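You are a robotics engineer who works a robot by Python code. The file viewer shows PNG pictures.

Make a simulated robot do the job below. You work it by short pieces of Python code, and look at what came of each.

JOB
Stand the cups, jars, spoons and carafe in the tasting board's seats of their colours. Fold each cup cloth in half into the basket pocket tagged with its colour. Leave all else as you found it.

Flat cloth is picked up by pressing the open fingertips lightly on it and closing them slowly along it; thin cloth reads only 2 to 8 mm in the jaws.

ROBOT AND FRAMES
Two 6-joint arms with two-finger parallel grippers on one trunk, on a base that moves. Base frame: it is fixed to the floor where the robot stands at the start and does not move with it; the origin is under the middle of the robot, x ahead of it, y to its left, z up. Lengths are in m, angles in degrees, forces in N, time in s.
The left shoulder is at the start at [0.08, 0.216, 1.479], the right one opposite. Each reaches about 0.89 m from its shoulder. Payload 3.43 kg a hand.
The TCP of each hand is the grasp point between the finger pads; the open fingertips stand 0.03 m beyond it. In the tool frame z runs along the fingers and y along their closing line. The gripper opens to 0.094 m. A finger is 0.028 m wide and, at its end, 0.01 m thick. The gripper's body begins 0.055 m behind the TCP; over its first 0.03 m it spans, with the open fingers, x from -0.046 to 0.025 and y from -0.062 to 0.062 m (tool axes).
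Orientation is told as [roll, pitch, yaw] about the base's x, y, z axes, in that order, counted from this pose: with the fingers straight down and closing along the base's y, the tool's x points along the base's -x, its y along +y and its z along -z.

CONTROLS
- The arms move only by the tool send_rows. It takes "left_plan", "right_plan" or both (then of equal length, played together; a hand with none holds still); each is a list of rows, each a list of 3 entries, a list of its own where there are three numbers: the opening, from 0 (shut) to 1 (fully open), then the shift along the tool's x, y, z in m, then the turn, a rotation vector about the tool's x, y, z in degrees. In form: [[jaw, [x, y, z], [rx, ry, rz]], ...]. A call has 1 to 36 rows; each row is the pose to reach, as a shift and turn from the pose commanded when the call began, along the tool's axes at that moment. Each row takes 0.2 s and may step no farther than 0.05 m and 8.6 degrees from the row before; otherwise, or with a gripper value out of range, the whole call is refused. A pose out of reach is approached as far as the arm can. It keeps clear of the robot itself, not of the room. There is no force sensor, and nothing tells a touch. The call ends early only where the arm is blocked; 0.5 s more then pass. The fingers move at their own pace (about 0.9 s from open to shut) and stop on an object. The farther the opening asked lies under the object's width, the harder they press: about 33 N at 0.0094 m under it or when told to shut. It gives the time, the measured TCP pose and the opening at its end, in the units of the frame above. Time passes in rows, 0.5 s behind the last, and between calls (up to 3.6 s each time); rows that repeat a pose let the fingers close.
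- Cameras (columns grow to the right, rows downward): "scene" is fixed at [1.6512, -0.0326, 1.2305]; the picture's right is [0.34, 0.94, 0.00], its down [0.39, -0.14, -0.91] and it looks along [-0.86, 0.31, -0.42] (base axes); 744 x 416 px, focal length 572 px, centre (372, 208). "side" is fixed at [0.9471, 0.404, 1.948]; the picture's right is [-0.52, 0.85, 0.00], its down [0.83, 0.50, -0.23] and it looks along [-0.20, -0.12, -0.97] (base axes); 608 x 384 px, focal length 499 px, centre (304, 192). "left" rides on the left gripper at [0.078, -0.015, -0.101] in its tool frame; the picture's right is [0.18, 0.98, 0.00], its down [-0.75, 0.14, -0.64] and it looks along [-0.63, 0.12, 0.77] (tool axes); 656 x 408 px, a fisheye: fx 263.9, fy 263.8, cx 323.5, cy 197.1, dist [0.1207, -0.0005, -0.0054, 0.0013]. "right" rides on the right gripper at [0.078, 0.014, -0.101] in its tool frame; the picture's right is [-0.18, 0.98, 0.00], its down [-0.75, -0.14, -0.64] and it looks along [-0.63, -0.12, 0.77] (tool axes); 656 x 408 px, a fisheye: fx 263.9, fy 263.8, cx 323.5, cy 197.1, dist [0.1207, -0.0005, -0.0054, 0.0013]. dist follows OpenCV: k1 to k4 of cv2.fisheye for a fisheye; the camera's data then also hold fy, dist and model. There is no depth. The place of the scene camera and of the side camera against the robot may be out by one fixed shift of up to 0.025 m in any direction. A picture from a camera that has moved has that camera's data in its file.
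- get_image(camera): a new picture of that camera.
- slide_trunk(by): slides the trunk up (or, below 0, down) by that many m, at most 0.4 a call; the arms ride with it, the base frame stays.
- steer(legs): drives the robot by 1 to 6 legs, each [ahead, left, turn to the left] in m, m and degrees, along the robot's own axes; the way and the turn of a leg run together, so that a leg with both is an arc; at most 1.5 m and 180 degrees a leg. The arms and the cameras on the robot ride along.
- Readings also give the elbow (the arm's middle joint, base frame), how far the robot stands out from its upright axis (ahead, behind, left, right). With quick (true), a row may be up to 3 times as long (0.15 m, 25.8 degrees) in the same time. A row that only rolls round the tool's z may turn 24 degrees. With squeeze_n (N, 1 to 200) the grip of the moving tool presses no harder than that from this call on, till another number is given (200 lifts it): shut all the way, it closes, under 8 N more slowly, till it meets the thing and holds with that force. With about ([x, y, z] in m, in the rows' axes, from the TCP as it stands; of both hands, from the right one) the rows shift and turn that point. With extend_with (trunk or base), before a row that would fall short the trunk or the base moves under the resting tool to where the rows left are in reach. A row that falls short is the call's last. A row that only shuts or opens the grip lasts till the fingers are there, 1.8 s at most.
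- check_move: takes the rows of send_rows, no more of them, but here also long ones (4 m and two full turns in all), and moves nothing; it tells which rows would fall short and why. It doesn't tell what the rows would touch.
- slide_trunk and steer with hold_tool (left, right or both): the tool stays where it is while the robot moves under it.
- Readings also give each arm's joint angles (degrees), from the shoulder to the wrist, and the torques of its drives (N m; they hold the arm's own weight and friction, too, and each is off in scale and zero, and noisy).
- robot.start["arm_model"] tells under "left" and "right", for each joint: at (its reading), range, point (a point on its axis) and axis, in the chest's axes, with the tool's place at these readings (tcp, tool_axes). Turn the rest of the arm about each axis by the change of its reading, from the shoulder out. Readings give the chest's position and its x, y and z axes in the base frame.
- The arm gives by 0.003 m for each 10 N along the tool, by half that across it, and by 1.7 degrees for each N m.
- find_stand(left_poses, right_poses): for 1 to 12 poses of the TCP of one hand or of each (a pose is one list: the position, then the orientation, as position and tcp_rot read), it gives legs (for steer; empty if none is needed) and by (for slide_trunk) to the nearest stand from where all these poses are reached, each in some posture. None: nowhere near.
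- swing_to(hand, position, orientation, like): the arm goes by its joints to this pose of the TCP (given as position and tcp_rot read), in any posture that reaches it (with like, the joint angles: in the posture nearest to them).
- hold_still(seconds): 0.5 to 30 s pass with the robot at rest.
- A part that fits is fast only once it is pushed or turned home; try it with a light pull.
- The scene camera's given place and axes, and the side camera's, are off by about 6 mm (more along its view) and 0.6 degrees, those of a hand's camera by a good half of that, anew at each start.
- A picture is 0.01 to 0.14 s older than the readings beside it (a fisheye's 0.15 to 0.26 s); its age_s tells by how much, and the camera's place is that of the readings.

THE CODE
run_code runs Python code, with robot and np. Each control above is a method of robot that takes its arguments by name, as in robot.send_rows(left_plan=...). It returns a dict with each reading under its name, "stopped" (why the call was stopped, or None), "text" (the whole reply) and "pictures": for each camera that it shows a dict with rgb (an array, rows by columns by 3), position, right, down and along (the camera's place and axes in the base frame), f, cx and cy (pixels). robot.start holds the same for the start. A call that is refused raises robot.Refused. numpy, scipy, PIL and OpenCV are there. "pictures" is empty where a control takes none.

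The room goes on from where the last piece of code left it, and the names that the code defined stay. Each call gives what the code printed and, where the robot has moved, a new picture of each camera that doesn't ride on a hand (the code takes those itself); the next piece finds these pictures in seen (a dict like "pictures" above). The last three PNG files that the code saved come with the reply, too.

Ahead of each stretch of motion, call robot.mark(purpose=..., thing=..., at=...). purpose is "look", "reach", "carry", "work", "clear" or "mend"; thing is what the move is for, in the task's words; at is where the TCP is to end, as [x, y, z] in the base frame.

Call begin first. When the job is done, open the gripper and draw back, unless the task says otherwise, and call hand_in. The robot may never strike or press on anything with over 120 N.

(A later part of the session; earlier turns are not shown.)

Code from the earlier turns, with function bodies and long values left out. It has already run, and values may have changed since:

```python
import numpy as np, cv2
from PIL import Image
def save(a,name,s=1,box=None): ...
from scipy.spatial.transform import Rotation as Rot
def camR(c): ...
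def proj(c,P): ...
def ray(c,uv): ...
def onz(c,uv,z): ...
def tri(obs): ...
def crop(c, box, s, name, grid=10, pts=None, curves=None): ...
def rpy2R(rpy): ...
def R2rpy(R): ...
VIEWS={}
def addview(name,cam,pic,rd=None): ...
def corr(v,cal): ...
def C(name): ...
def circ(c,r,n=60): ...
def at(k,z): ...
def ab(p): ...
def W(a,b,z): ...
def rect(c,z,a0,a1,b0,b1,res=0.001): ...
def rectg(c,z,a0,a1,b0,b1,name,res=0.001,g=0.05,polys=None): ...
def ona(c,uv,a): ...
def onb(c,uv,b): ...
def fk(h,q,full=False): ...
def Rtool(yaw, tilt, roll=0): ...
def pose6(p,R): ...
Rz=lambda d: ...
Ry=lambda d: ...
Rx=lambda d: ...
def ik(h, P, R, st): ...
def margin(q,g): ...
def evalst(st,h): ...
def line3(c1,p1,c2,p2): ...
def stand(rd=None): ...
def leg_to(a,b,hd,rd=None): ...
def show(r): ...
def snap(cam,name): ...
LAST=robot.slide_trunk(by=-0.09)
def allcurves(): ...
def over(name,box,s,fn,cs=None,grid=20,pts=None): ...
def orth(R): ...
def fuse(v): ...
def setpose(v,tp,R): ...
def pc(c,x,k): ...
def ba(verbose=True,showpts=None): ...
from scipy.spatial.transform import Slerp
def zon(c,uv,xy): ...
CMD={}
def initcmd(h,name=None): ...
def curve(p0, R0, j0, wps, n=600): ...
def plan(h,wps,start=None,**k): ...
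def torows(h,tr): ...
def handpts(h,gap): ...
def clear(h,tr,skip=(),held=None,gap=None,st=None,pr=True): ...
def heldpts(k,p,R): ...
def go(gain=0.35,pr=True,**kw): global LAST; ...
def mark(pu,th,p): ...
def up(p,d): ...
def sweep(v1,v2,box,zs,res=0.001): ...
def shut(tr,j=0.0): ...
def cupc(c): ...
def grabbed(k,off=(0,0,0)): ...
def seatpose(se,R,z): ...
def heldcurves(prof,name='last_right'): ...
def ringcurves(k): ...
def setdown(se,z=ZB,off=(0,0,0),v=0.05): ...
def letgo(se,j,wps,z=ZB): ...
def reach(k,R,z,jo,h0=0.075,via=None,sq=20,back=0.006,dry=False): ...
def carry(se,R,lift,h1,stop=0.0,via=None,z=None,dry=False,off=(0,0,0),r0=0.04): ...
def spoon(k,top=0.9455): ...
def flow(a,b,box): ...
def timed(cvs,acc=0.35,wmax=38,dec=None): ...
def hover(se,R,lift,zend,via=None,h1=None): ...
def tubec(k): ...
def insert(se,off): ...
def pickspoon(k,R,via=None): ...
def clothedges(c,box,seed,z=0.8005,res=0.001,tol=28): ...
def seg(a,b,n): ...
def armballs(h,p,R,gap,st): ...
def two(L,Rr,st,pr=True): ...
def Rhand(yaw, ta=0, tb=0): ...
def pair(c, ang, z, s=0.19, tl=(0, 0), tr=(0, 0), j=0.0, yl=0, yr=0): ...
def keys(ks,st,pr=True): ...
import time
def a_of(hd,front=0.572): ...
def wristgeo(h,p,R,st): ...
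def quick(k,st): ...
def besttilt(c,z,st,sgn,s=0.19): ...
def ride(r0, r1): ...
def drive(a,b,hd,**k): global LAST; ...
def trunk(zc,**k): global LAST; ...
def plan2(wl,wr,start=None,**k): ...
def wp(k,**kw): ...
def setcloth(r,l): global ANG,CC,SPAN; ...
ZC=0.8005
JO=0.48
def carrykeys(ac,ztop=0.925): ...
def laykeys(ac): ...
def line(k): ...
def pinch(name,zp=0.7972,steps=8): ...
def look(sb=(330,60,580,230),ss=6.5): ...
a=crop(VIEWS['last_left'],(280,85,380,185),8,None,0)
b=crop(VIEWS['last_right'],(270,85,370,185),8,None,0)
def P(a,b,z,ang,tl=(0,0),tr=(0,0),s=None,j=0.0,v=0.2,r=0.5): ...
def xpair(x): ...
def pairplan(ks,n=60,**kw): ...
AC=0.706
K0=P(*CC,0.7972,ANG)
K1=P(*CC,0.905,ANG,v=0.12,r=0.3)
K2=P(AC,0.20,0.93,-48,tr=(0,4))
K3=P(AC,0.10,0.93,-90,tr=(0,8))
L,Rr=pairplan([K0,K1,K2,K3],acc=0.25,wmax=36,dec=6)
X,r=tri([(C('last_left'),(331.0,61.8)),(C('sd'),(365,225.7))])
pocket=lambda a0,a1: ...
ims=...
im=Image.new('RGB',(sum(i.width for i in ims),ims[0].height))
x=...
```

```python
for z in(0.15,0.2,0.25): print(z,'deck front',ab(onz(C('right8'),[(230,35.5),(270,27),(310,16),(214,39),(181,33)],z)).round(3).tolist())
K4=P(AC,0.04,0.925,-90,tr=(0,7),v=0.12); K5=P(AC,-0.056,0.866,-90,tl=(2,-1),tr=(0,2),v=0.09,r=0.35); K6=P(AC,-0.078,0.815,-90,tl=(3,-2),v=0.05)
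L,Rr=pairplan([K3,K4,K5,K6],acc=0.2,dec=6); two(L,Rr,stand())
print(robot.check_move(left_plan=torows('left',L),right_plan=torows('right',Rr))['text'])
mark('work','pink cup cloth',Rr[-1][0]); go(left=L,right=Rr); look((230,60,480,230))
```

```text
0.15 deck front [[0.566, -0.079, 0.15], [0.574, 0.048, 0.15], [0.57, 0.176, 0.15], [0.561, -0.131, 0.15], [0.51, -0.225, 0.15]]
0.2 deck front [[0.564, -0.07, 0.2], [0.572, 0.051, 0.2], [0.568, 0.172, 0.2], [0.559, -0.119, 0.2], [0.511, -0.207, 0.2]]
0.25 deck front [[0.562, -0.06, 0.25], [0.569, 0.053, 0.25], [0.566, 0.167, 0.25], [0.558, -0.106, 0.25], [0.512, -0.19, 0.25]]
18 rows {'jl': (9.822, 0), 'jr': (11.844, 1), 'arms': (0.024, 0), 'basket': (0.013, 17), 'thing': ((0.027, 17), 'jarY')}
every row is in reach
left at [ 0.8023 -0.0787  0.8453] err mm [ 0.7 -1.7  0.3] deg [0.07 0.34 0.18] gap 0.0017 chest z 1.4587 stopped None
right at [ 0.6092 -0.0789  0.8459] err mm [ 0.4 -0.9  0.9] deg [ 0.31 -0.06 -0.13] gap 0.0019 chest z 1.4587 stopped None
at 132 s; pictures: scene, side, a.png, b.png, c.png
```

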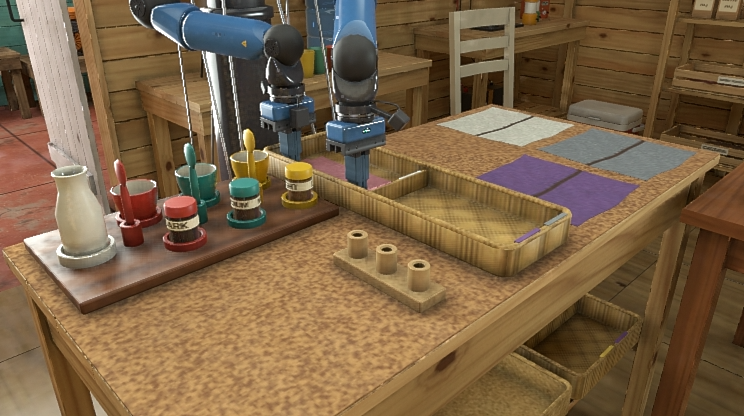

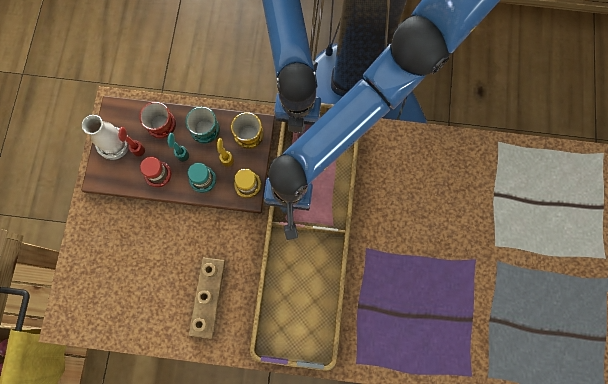

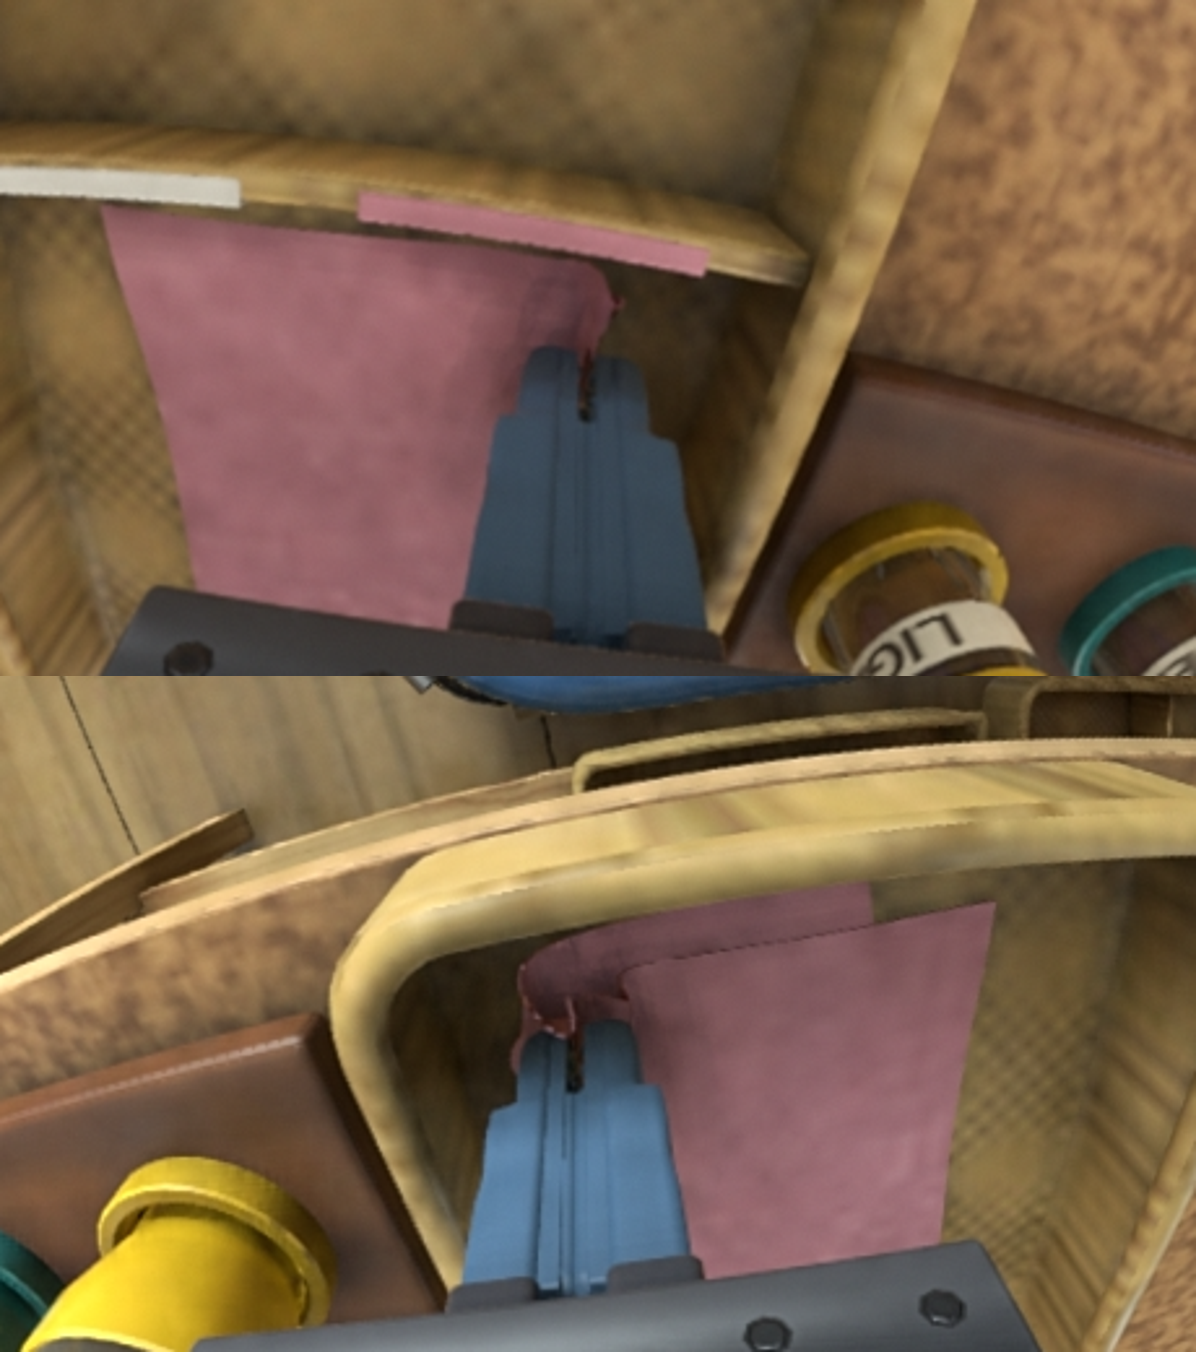

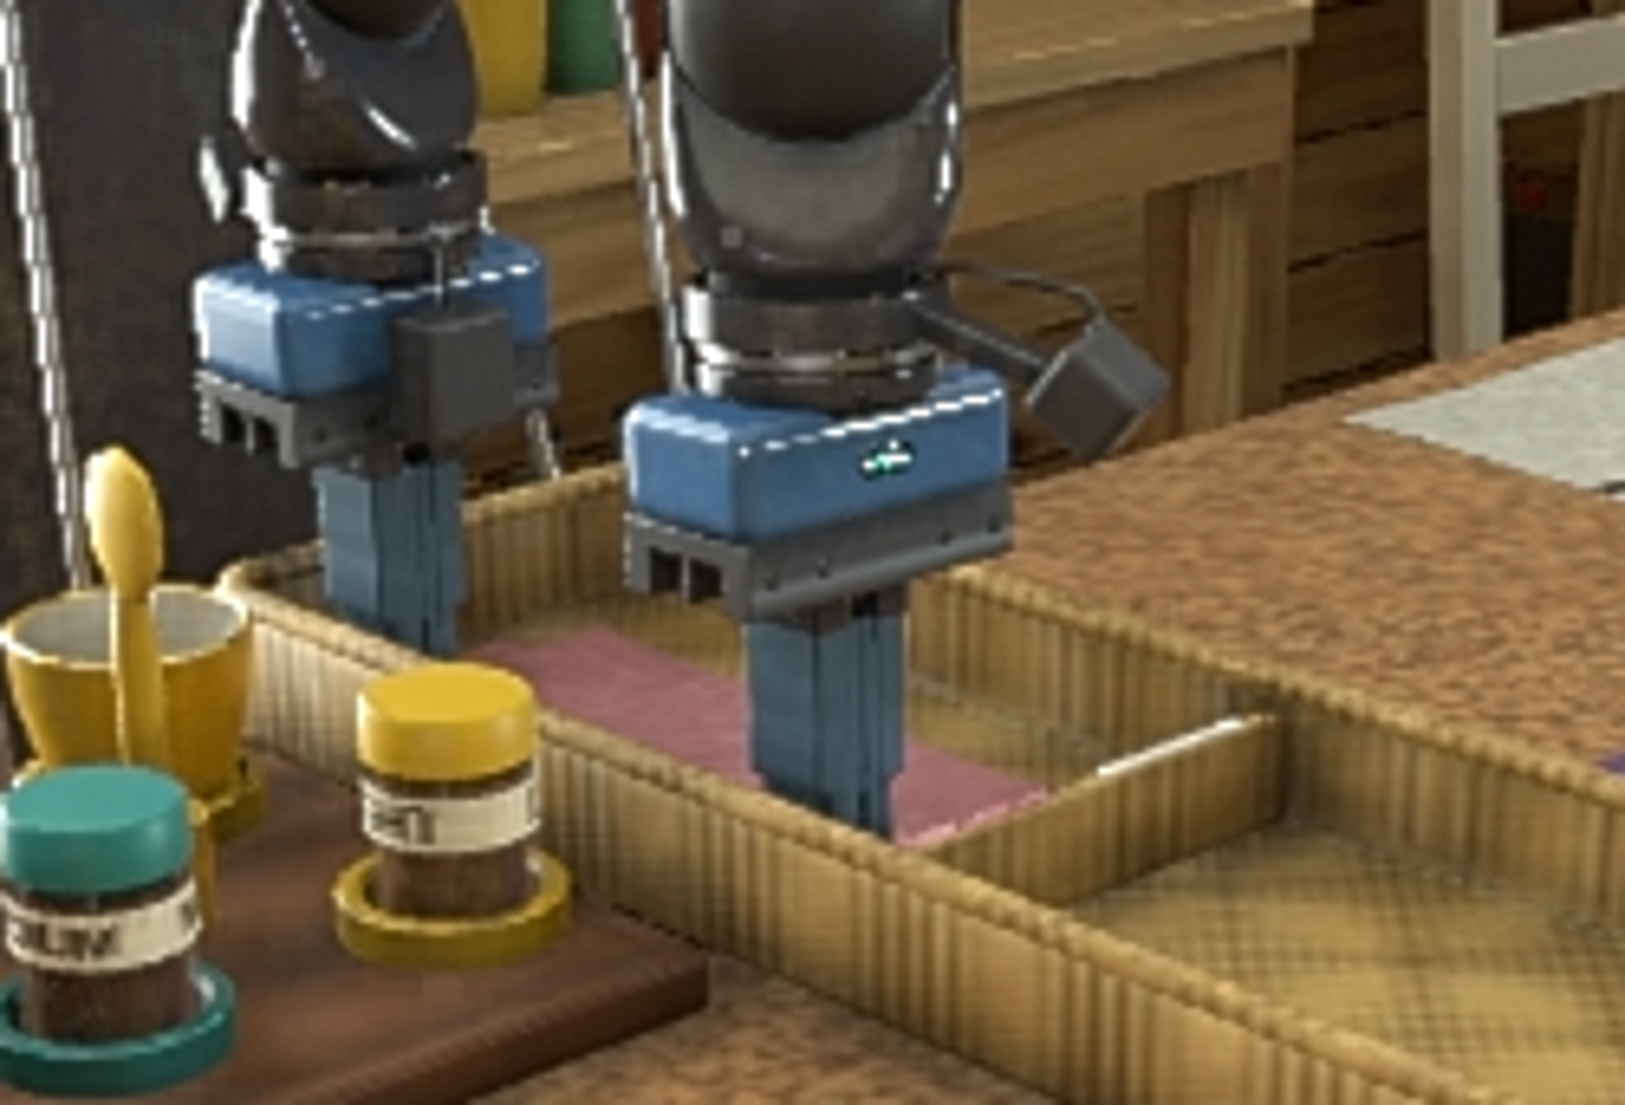

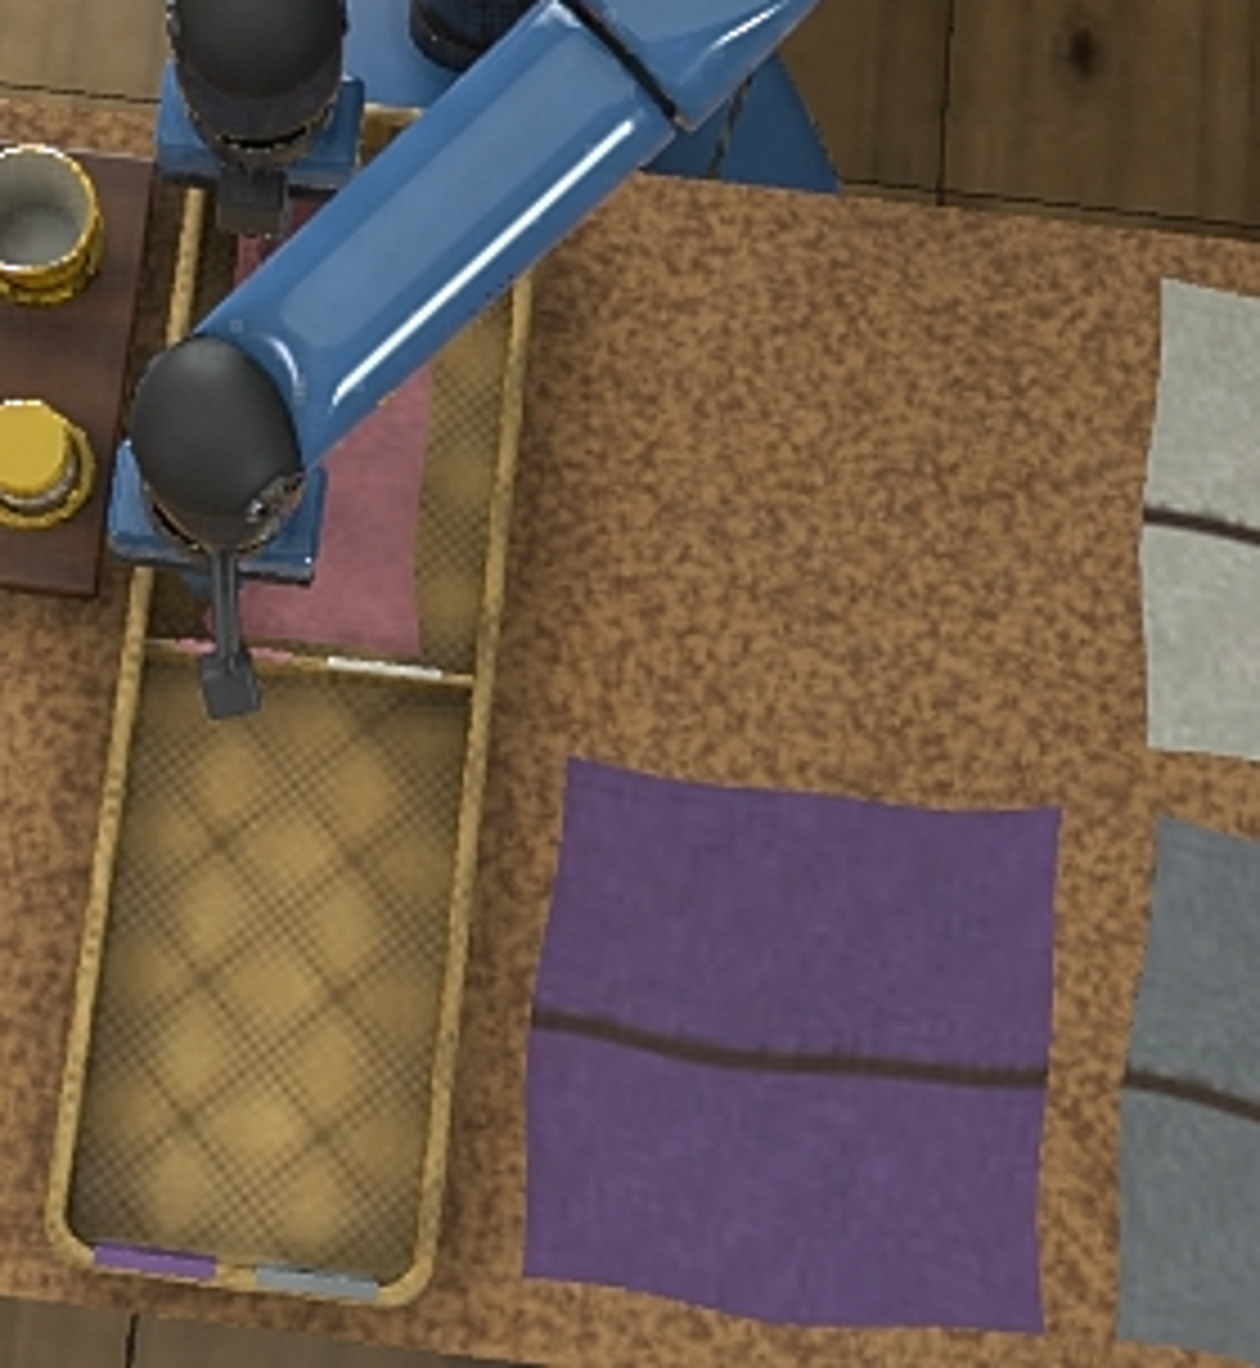

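```python
def tile(ims,name):
    im=Image.new('RGB',(sum(i.width for i in ims),max(i.height for i in ims))); x=0
    for i in ims: im.paste(i,(x,0)); x+=i.width
    im.save(name)
def bright(im,top=190,g=0.8): return im.point(lambda x:int(255*min(1,x/top)**g))
tile([bright(rectg(C(v),0.808,0.55,0.87,-0.13,0.07,None,0.00035,0.02)) for v in('last_right','last_left','sd')],'a.png')
tile([bright(crop(VIEWS['last_right'],(270,70,400,180),7,None,0)),bright(crop(VIEWS['last_left'],(270,70,400,180),7,None,0))],'b.png')
```

```text
at 132 s; pictures: a.png, b.png
```

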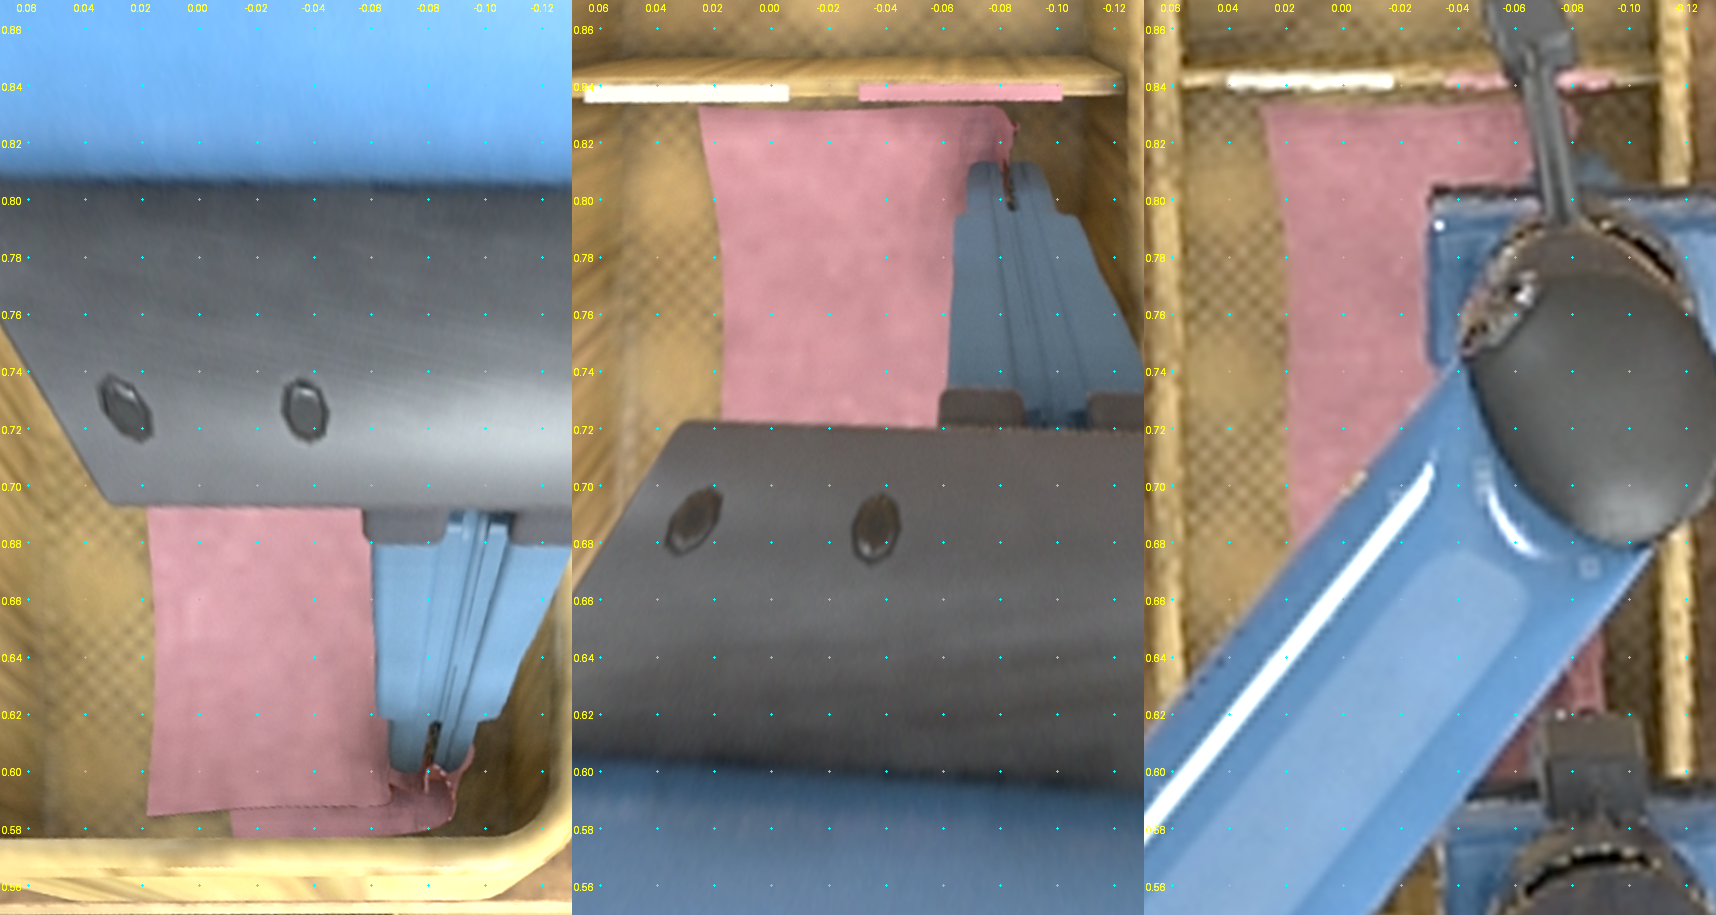

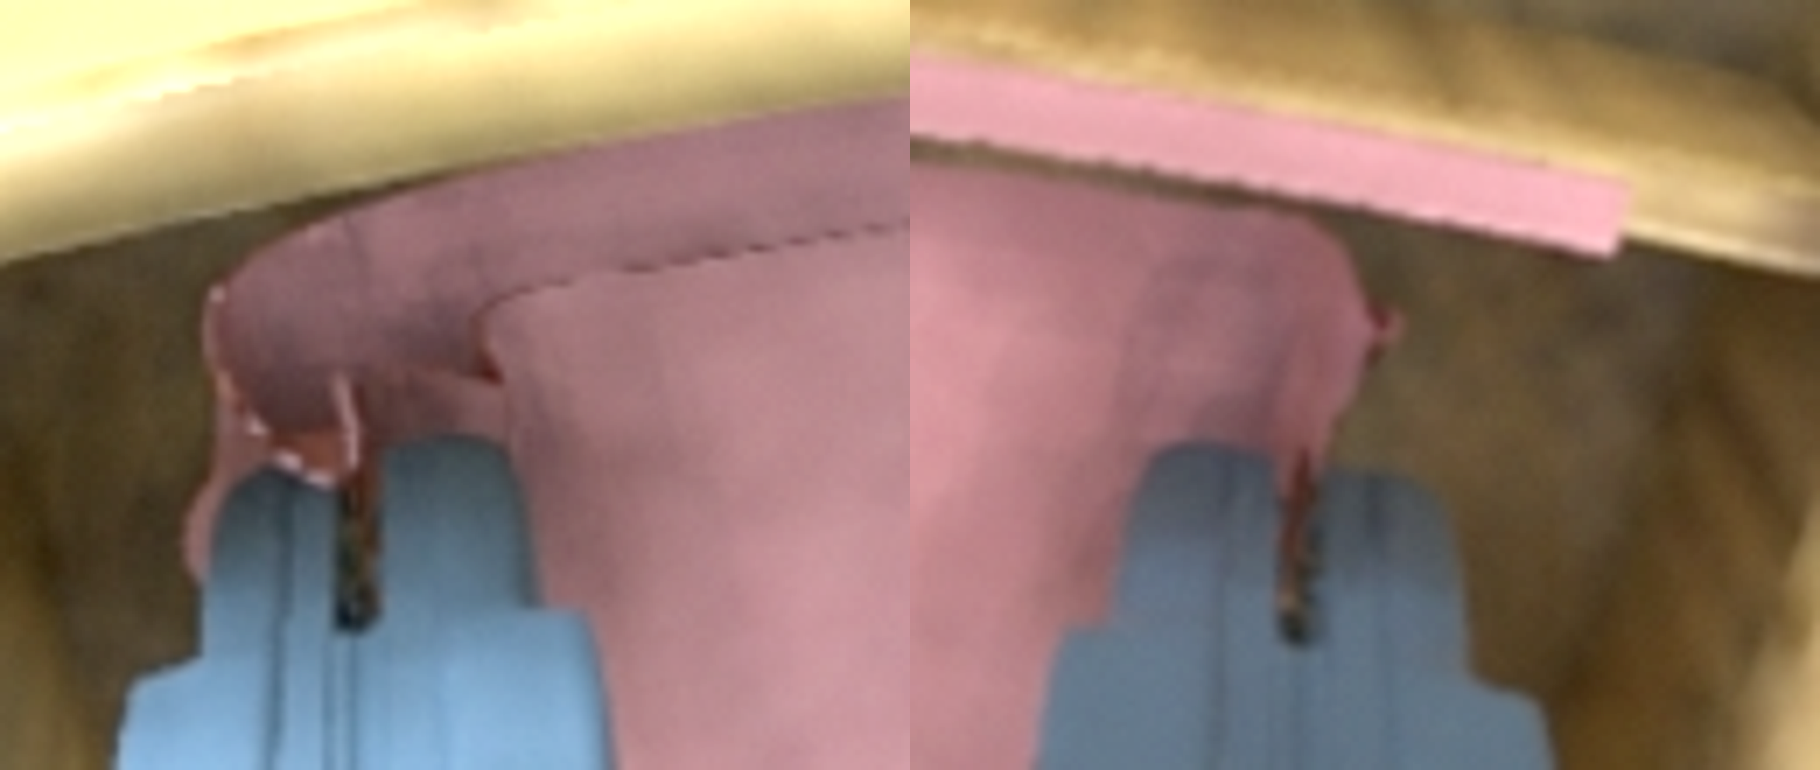

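```python
def release(K,name,tl,tr,b2=-0.04,z2=0.905,jo=0.17):
    x=K['x']; Ka=P(*x[:4],tl=x[4:6],tr=x[6:8],j=jo); Kb=P(x[0],x[1]-0.001,x[2]+0.035,-90,tl=x[4:6],tr=x[6:8],j=jo,v=0.05,r=0.4); Kc=P(x[0],b2,z2,-90,tl=tl,tr=tr,j=JO,v=0.12)
    L,Rr=pairplan([Ka,Kb,Kc],acc=0.25); k=xpair(Ka['x']); L=[(CMD['left'][0],CMD['left'][1],jo)]+L; Rr=[(CMD['right'][0],CMD['right'][1],jo)]+Rr
    two(L,Rr,stand()); mark('clear',name,Rr[-1][0]); go(left=L,right=Rr); return Kc
def pocketview(a0,a1,name='c.png',z=0.808):
    tile([bright(rectg(C(v),z,a0,a1,-0.13,0.07,None,0.00035,0.02)) for v in('last_right','last_left','sd')],name)
Kc=release(K6,'pink cup cloth',(0,0),(0,3))
look((230,60,480,230)); pocketview(0.55,0.87)
```

```text
10 rows {'jl': (12.565, 0), 'jr': (13.597, 9), 'arms': (0.049, 7), 'basket': (0.005, 1), 'thing': ((0.027, 0), 'jarY')}
left at [ 0.8041 -0.0398  0.9339] err mm [ 0.9  0.2 -1.1] deg [-0.05 -0.26  0.12] gap 0.0447 chest z 1.4587 stopped None
right at [ 0.6094 -0.0424  0.9351] err mm [ 0.6 -0.8  0.1] deg [-0.07 -0.15 -0.15] gap 0.0453 chest z 1.4587 stopped None
at 136 s; pictures: scene, side, a.png, b.png, c.png
```

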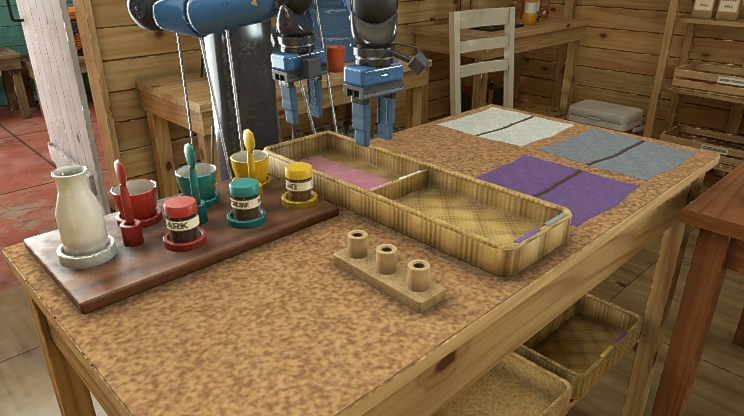

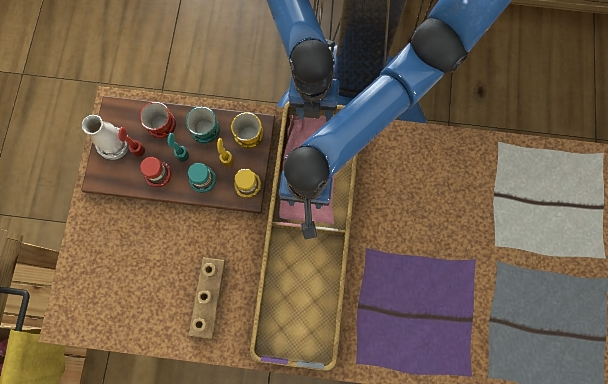

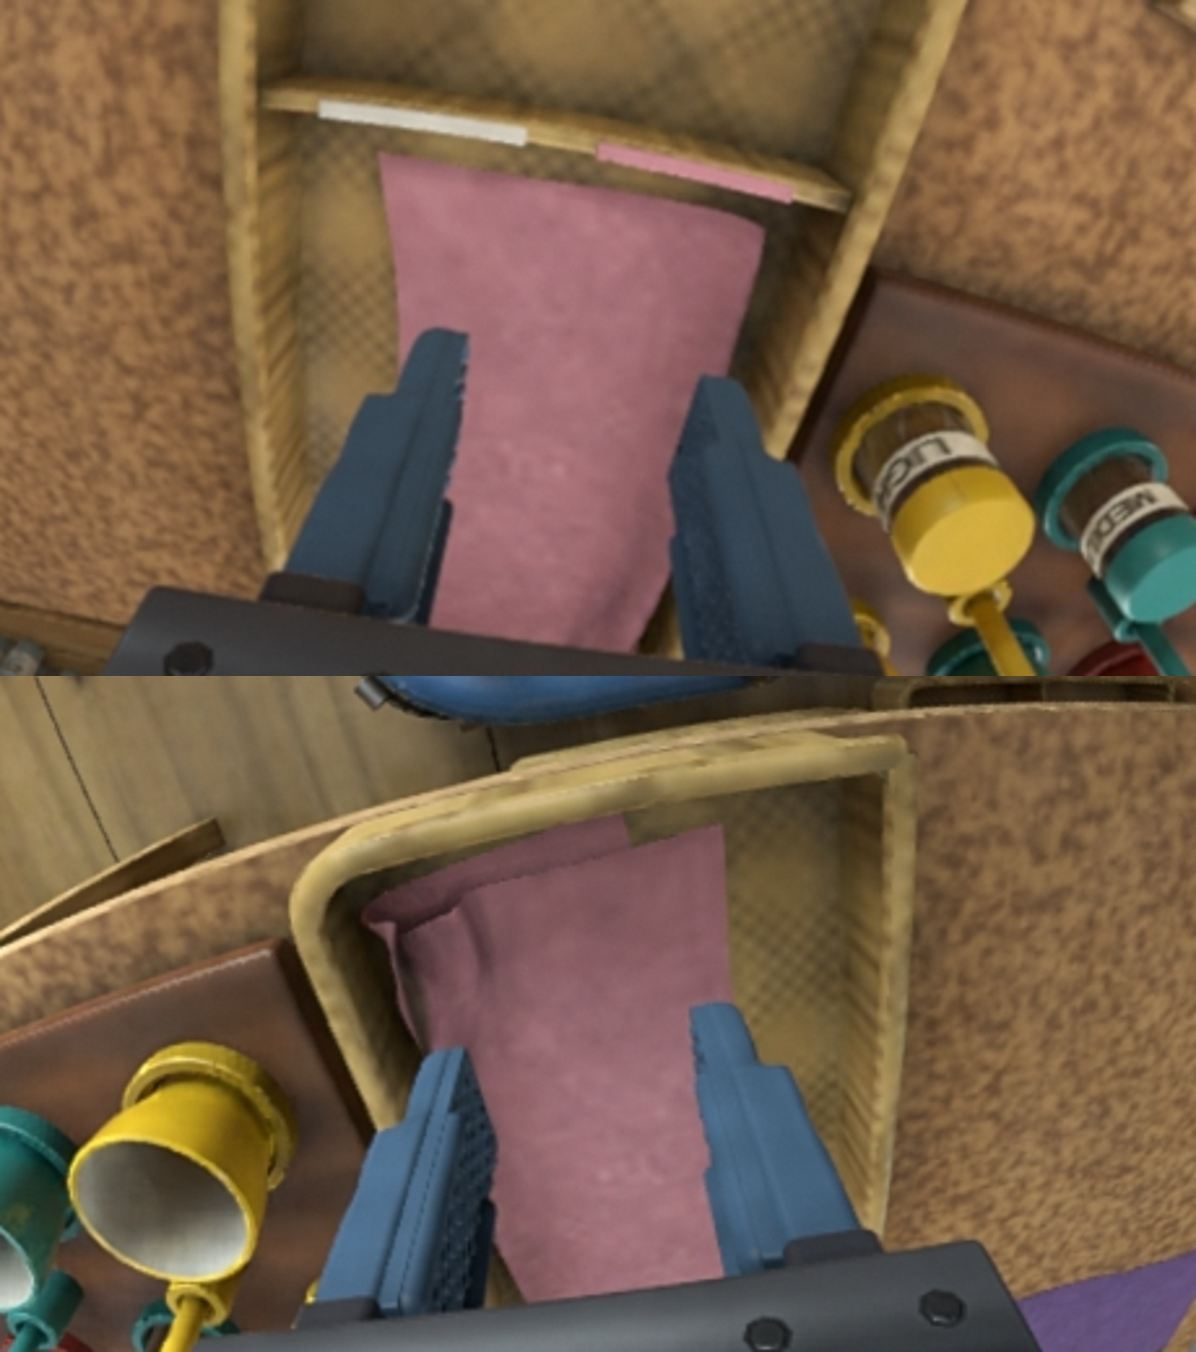

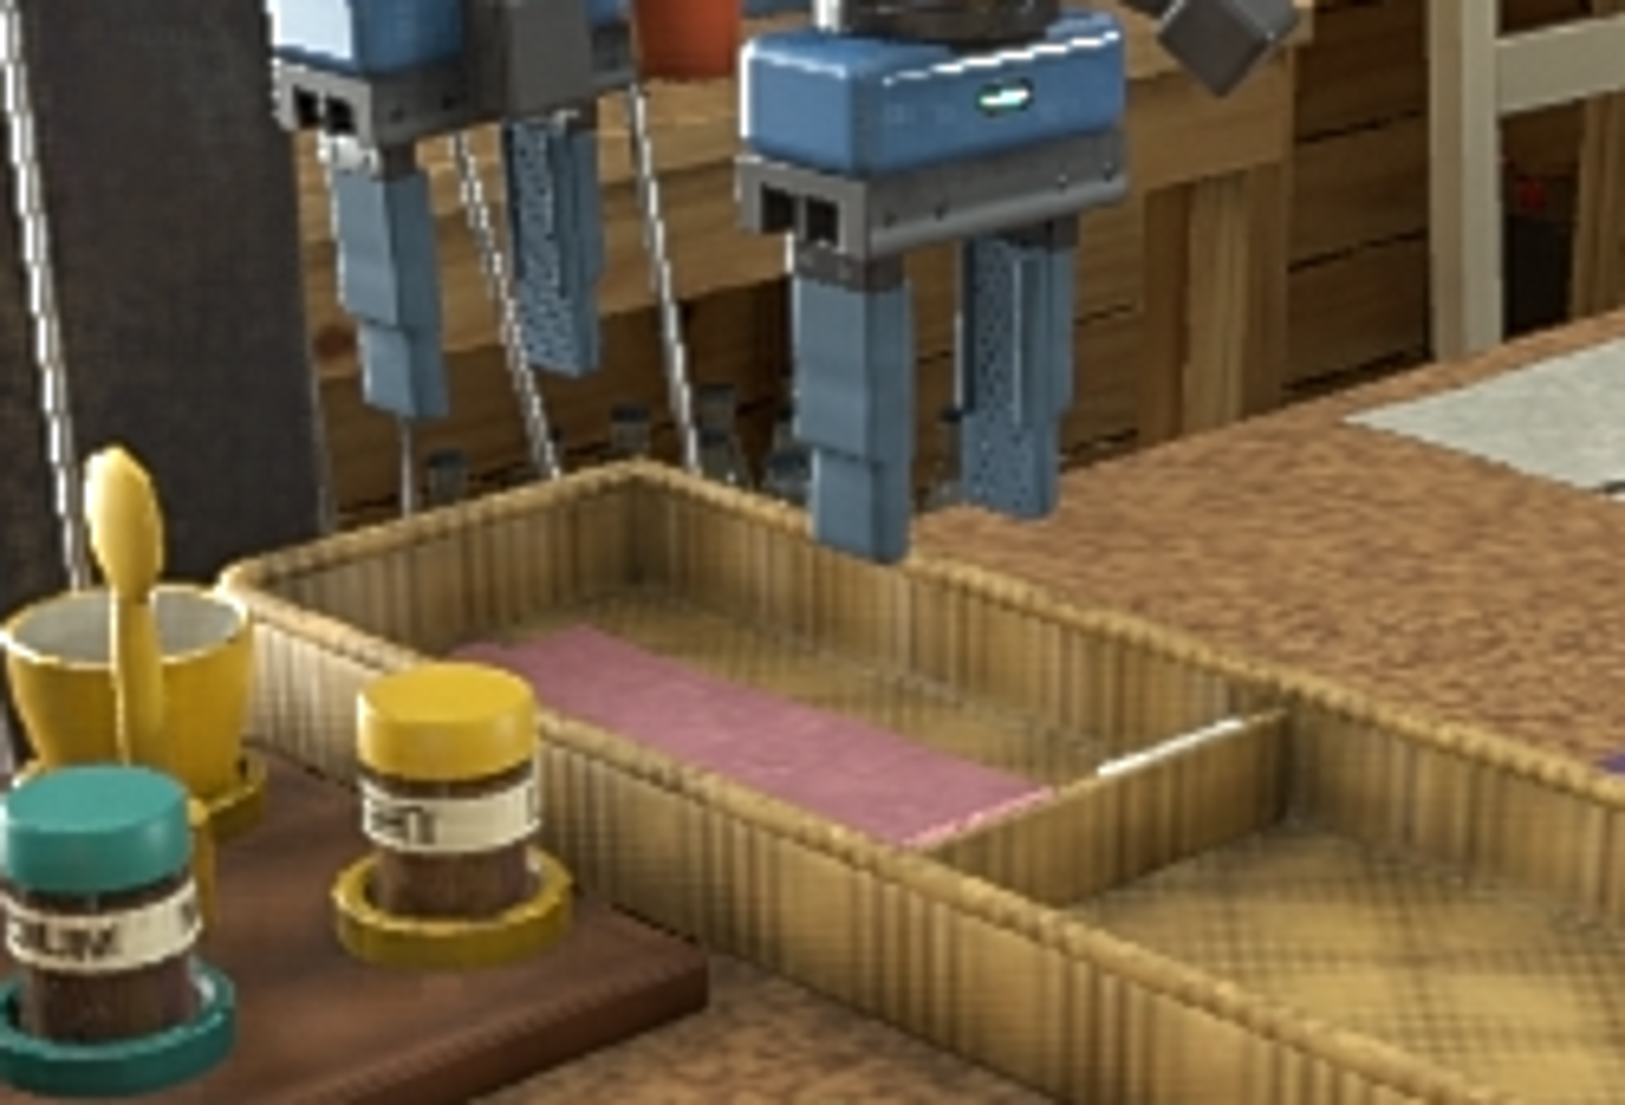

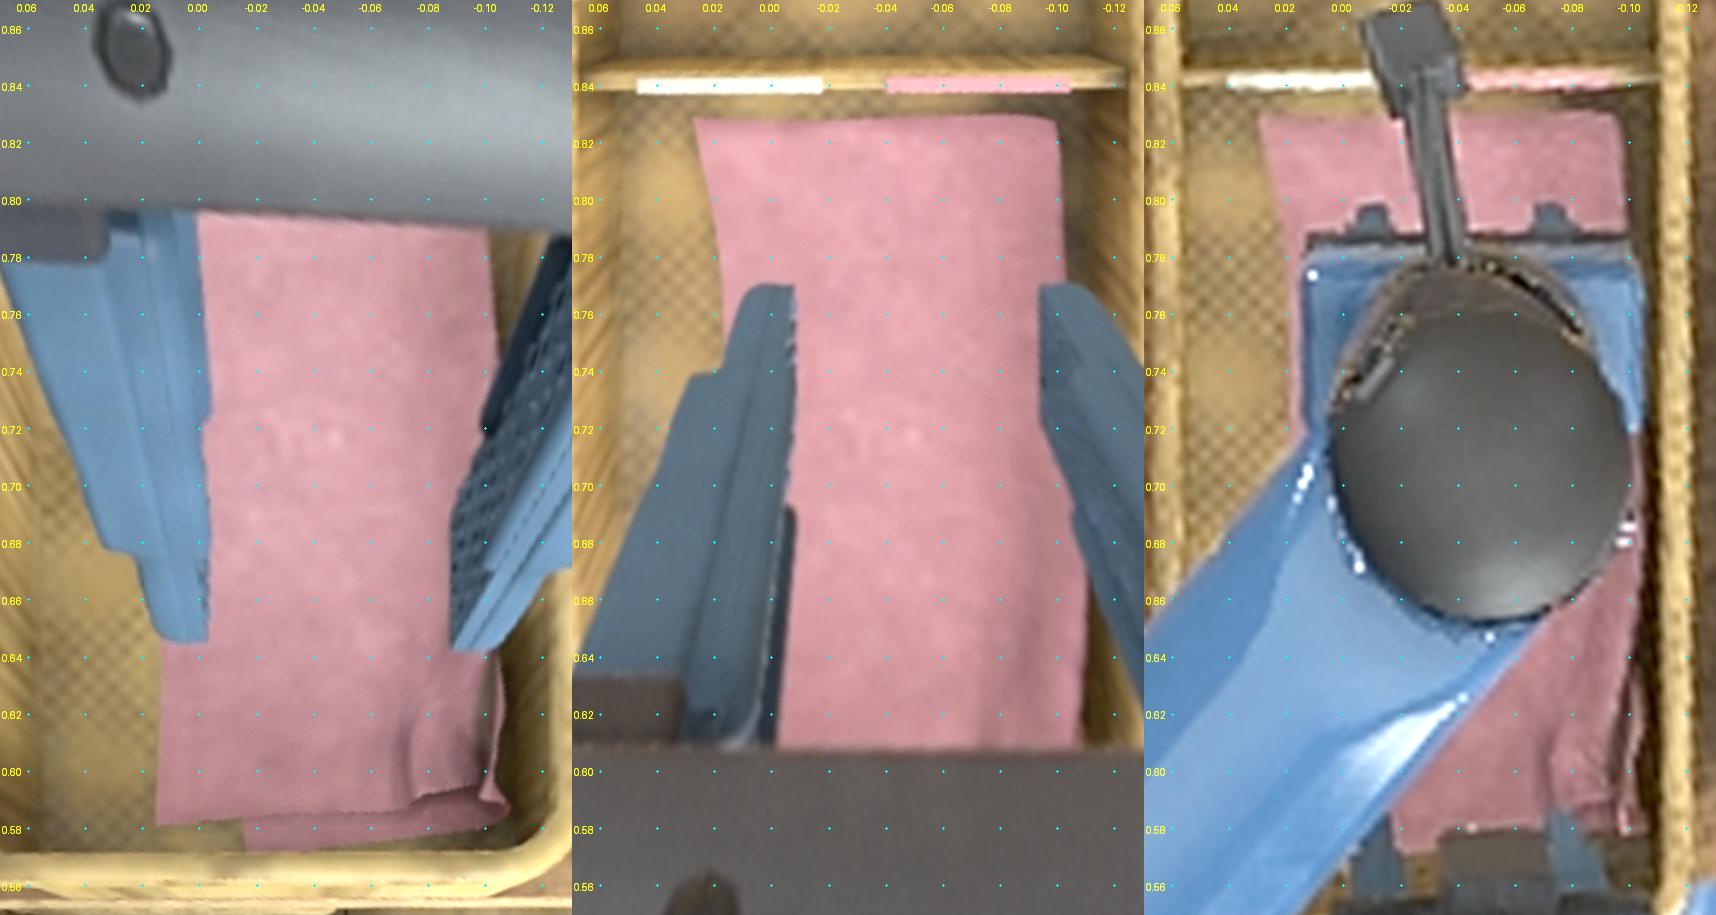

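```python
VIEWS['right9']=VIEWS['last_right']; VIEWS['left9']=VIEWS['last_left']
v=dict(VIEWS['last_right']); setpose(v,W(0.6092,-0.0789,0.8459),Rhand(0)); VIEWS['k6']=v
u=lambda x,y:(100+x/2.6-0.5,(y-676)/2.6-0.5)
for n,a,b in(('shelf corner',(279,109),u(140,893)),('leg foot',(283,82),u(243,811)),('shelf basket corner',(394,30),u(578,755))):
    X,r=tri([(C('right0'),a),(C('k6'),b)]); print(n,ab(X).round(3),r)
for z in(0.2,0.25): print('deck',ab(onz(C('k6'),[u(580,713),u(700,703),u(820,687)],z)).round(3).tolist())
print('left leg',ab(onz(C('right8'),[(490,0)],0)).round(3))
t0=time.time(); res=[]
for hd,b0s in((0,(-0.12,-0.08,-0.04,0.0)),(-12,(-0.06,-0.02,0.02,0.06)),(-24,(0.0,0.04,0.08,0.12))):
    for b0 in b0s:
        for zc in(1.23,1.27):
            st=(a_of(hd,0.587),b0,hd,zc); e=besttilt((0.99,-0.066),0.815,st,1); s=besttilt((0.99,0.06),0.925,st,1)
            res.append((round(e[0]+0.5*s[0],1),np.round(st,3).tolist(),e[1:],s[1:]))
for r in sorted(res): print(r)
```

```text
shelf corner [ 0.599 -0.517  0.316] [[0.1, 0.2], [-0.0, -0.3]]
leg foot [ 0.578 -0.534  0.004] [[-0.1, -0.4], [-0.0, 0.5]]
shelf basket corner [ 0.588 -0.078  0.337] [[0.0, -0.5], [-0.3, 0.7]]
deck [[0.561, -0.07, 0.2], [0.57, 0.046, 0.2], [0.569, 0.166, 0.2]]
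deck [[0.558, -0.07, 0.25], [0.568, 0.039, 0.25], [0.566, 0.15, 0.25]]
left leg [[0.596 0.94  0.   ]]
(np.float64(1.5), [0.298, 0.04, -24.0, 1.23], ([8.0, -3.0, 2.0, 10.0], [6.987, 15.507, 0.03, 0.014]), ([-7.0, -0.0, -0.0, 19.0], [6.956, 10.17, 0.03, 0.071]))
(np.float64(1.8), [0.298, 0.0, -24.0, 1.27], ([7.0, -4.0, 5.0, 10.0], [7.032, 24.78, 0.034, 0.014]), ([-2.0, -1.0, -0.0, 23.0], [7.462, 19.337, 0.03, 0.07]))
(np.float64(2.0), [0.298, 0.04, -24.0, 1.27], ([11.0, -4.0, 2.0, 9.0], [6.925, 22.173, 0.03, 0.014]), ([-2.0, -1.0, 1.0, 19.0], [9.527, 15.114, 0.03, 0.071]))
(np.float64(2.2), [0.314, -0.06, -12.0, 1.23], ([6.0, -6.0, 4.0, 10.0], [6.9, 10.96, 0.03, 0.014]), ([-5.0, -2.0, 1.0, 24.0], [7.042, 9.828, 0.03, 0.07]))
(np.float64(2.3), [0.298, 0.08, -24.0, 1.23], ([12.0, -4.0, 1.0, 9.0], [6.981, 13.916, 0.03, 0.014]), ([-4.0, -0.0, 5.0, 15.0], [7.569, 7.122, 0.031, 0.074]))
(np.float64(2.8), [0.314, -0.06, -12.0, 1.27], ([9.0, -6.0, 6.0, 9.0], [6.991, 18.105, 0.03, 0.014]), ([-3.0, -1.0, -0.0, 24.0], [8.897, 14.373, 0.03, 0.07]))
(np.float64(2.8), [0.314, -0.02, -12.0, 1.23], ([10.0, -3.0, 9.0, 9.0], [7.665, 11.848, 0.03, 0.014]), ([-1.0, -0.0, 3.0, 24.0], [9.081, 6.868, 0.031, 0.071]))
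(np.float64(3.0), [0.314, -0.02, -12.0, 1.27], ([13.0, -6.0, 4.0, 9.0], [6.836, 15.109, 0.03, 0.014]), ([-2.0, -1.0, 1.0, 20.0], [7.53, 9.76, 0.03, 0.071]))
(np.float64(3.4), [0.298, 0.08, -24.0, 1.27], ([16.0, -5.0, 1.0, 9.0], [6.995, 20.535, 0.03, 0.014]), ([-2.0, -1.0, 1.0, 15.0], [9.676, 11.117, 0.03, 0.073]))
(np.float64(3.6), [0.314, 0.02, -12.0, 1.23], ([14.0, -5.0, 4.0, 10.0], [6.925, 7.085, 0.032, 0.014]), ([-0.0, 0.0, 5.0, 30.0], [9.494, 6.9, 0.061, 0.067]))
(np.float64(3.7), [0.298, 0.0, -24.0, 1.23], ([4.0, -3.0, 3.0, 10.0], [7.025, 17.676, 0.03, 0.014]), ([14.0, -7.0, -2.0, 43.0], [6.686, 20.316, 0.03, 0.065]))
(np.float64(4.1), [0.342, -0.08, 0.0, 1.27], ([13.0, -7.0, 7.0, 10.0], [6.85, 12.032, 0.03, 0.014]), ([1.0, -1.0, 0.0, 24.0], [7.659, 6.978, 0.03, 0.053]))
(np.float64(4.4), [0.298, 0.12, -24.0, 1.23], ([17.0, -6.0, 0.0, 8.0], [6.944, 12.671, 0.03, 0.015]), ([-0.0, 2.0, 5.0, 24.0], [8.905, 6.872, 0.061, 0.071]))
(np.float64(4.5), [0.314, 0.02, -12.0, 1.27], ([17.0, -5.0, 5.0, 10.0], [6.805, 13.593, 0.031, 0.014]), ([0.0, -1.0, 6.0, 16.0], [7.33, 7.059, 0.03, 0.073]))
(np.float64(5.2), [0.342, -0.04, 0.0, 1.27], ([17.0, -5.0, 8.0, 10.0], [6.872, 11.092, 0.03, 0.014]), ([3.0, 3.0, 6.0, 25.0], [6.951, 7.026, 0.036, 0.059]))
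(np.float64(5.5), [0.342, -0.12, 0.0, 1.27], ([10.0, -10.0, 11.0, 8.0], [6.909, 15.859, 0.03, 0.014]), ([5.0, -3.0, -0.0, 29.0], [14.708, 13.227, 0.03, 0.044]))
(np.float64(5.8), [0.298, 0.12, -24.0, 1.27], ([21.0, -7.0, 1.0, 9.0], [6.91, 19.487, 0.031, 0.014]), ([-0.0, -1.0, 1.0, 12.0], [6.965, 8.132, 0.03, 0.073]))
(np.float64(5.9), [0.314, 0.06, -12.0, 1.23], ([19.0, -6.0, 7.0, 7.0], [6.81, 7.033, 0.03, 0.016]), ([2.0, -0.0, 6.0, 35.0], [7.158, 6.903, 0.079, 0.059]))
(np.float64(7.6), [0.314, 0.06, -12.0, 1.27], ([21.0, -10.0, 6.0, 5.0], [6.799, 12.289, 0.03, 0.017]), ([3.0, -1.0, 4.0, 25.0], [7.06, 6.886, 0.065, 0.071]))
(np.float64(7.8), [0.342, 0.0, 0.0, 1.27], ([20.0, -10.0, 6.0, 6.0], [6.925, 6.907, 0.031, 0.016]), ([4.0, -1.0, 4.0, 32.0], [6.982, 6.935, 0.077, 0.048]))
(np.float64(15.3), [0.342, 0.0, 0.0, 1.23], ([15.0, -12.0, 25.0, -4.0], [6.913, 14.401, 0.03, 0.013]), ([3.0, -0.0, 20.0, 24.0], [7.161, 6.627, 0.054, 0.014]))
(np.float64(16.1), [0.342, -0.12, 0.0, 1.23], ([7.0, -7.0, 20.0, 9.0], [7.067, 16.517, 0.031, 0.011]), ([-2.0, -2.0, -0.0, 27.0], [7.025, 7.368, 0.03, 0.025]))
(np.float64(34.0), [0.342, -0.04, 0.0, 1.23], ([11.0, -12.0, 30.0, -5.0], [6.611, 18.672, 0.03, 0.01]), ([1.0, 0.0, 5.0, 35.0], [7.013, 6.913, 0.068, 0.022]))
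(np.float64(51.4), [0.342, -0.08, 0.0, 1.23], ([8.0, -11.0, 32.0, -2.0], [5.907, 22.206, 0.033, 0.008]), ([-0.0, 0.0, 3.0, 31.0], [8.183, 6.897, 0.045, 0.028]))
at 136 s; pictures: none, as the robot has not moved
```

```python
setcloth((1.0-0.008,0.1345),(0.998-0.008,0.326))
mark('reach','purple cup cloth',pair(CC,ANG,ZC+0.005,SPAN)[1][0])
drive(0.338,0.125,0)
def curP(sp):
    l=ab(CMD['left'][0]+0.03*CMD['left'][1][:,2]); r=ab(CMD['right'][0]+0.03*CMD['right'][1][:,2]); return 0.5*(l+r)
c=curP(0); print(c)
Ka=P(c[0],c[1],c[2],-90,tr=(0,3),s=0.1944,j=JO); Kb=P(0.83,0.13,0.90,-42,tr=(0,2),j=JO); Kc=P(0.93,0.222,0.86,0,j=JO)
L,Rr=pairplan([Ka,Kb,Kc]); o=two(L,Rr,stand()); st=stand(); two(L[-1:],Rr[-1:],(st[0],st[1],st[2],1.29))
assert o['arms'][0]>0.01 and o['jl'][0]>0 and o['jr'][0]>0
print(robot.check_move(left_plan=torows('left',L),right_plan=torows('right',Rr))['text'])
go(left=L,right=Rr)
trunk(1.29,hold_tool='both'); show(LAST)
```

```text
[0.991   0.23025] 0.5983675872973534 0.191510443579456
leg [0.013 0.054 0.247] t 1.5999999999999943 stand [0.3391 0.1324 0.1173 1.4591] None
[0.72108312 0.02111927 0.90434025]
16 rows {'jl': (19.567, 4), 'jr': (11.85, 4), 'arms': (0.052, 0), 'basket': (0.028, 11), 'thing': ((0.152, 0), 'cupY')}
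1 rows {'jl': (-0.418, 0), 'jr': (4.321, 0), 'arms': (0.1, 0), 'basket': (0.051, 0), 'thing': ((0.167, 0), 'cupY')}
every row is in reach
left at [0.9291 0.3155 0.8916] err mm [-0.9 -2.2  1.6] deg [ 0.16  0.02 -0.25] gap 0.0447 chest z 1.4599 stopped None
right at [0.9285 0.1244 0.8909] err mm [-1.5 -1.8  0.9] deg [ 0.19 -0.02  0.24] gap 0.0451 chest z 1.4599 stopped None
stand [0.3379 0.1272 0.1121 1.3075] None
t 144.0 stopped None stand [0.3379 0.1272 0.1121 1.3075]
left ab [0.9315 0.3153 0.892 ] rpy [0.0, 0.2, -66.1] gap 0.0447 q [-3.2, 28.6, 0.0, 84.4, -0.3, -112.9, -87.3]
right ab [0.9289 0.1237 0.8914] rpy [-0.1, -0.2, 114.2] gap 0.0451 q [-22.4, 35.1, 0.0, 73.0, 0.1, -108.1, -67.5]
at 144 s; pictures: scene, side
```

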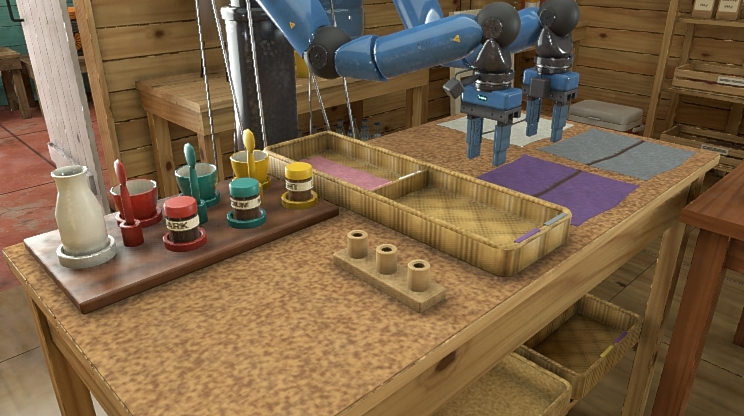

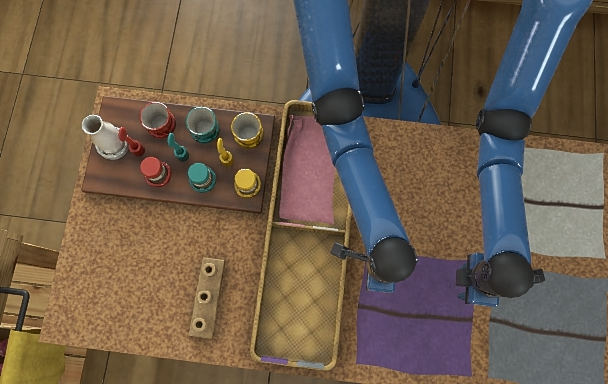

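```python
import inspect
print(stand())
print(CC,ANG,SPAN,JO,ZC,AC)
```

```text
(np.float64(0.3378987364431854), np.float64(0.12721440134709094), np.float64(0.11206996178997031), np.float64(1.3075))
[0.991   0.23025] 0.5983675872973534 0.191510443579456 0.48 0.8005 0.706
at 144 s; pictures: none, as the robot has not moved
```

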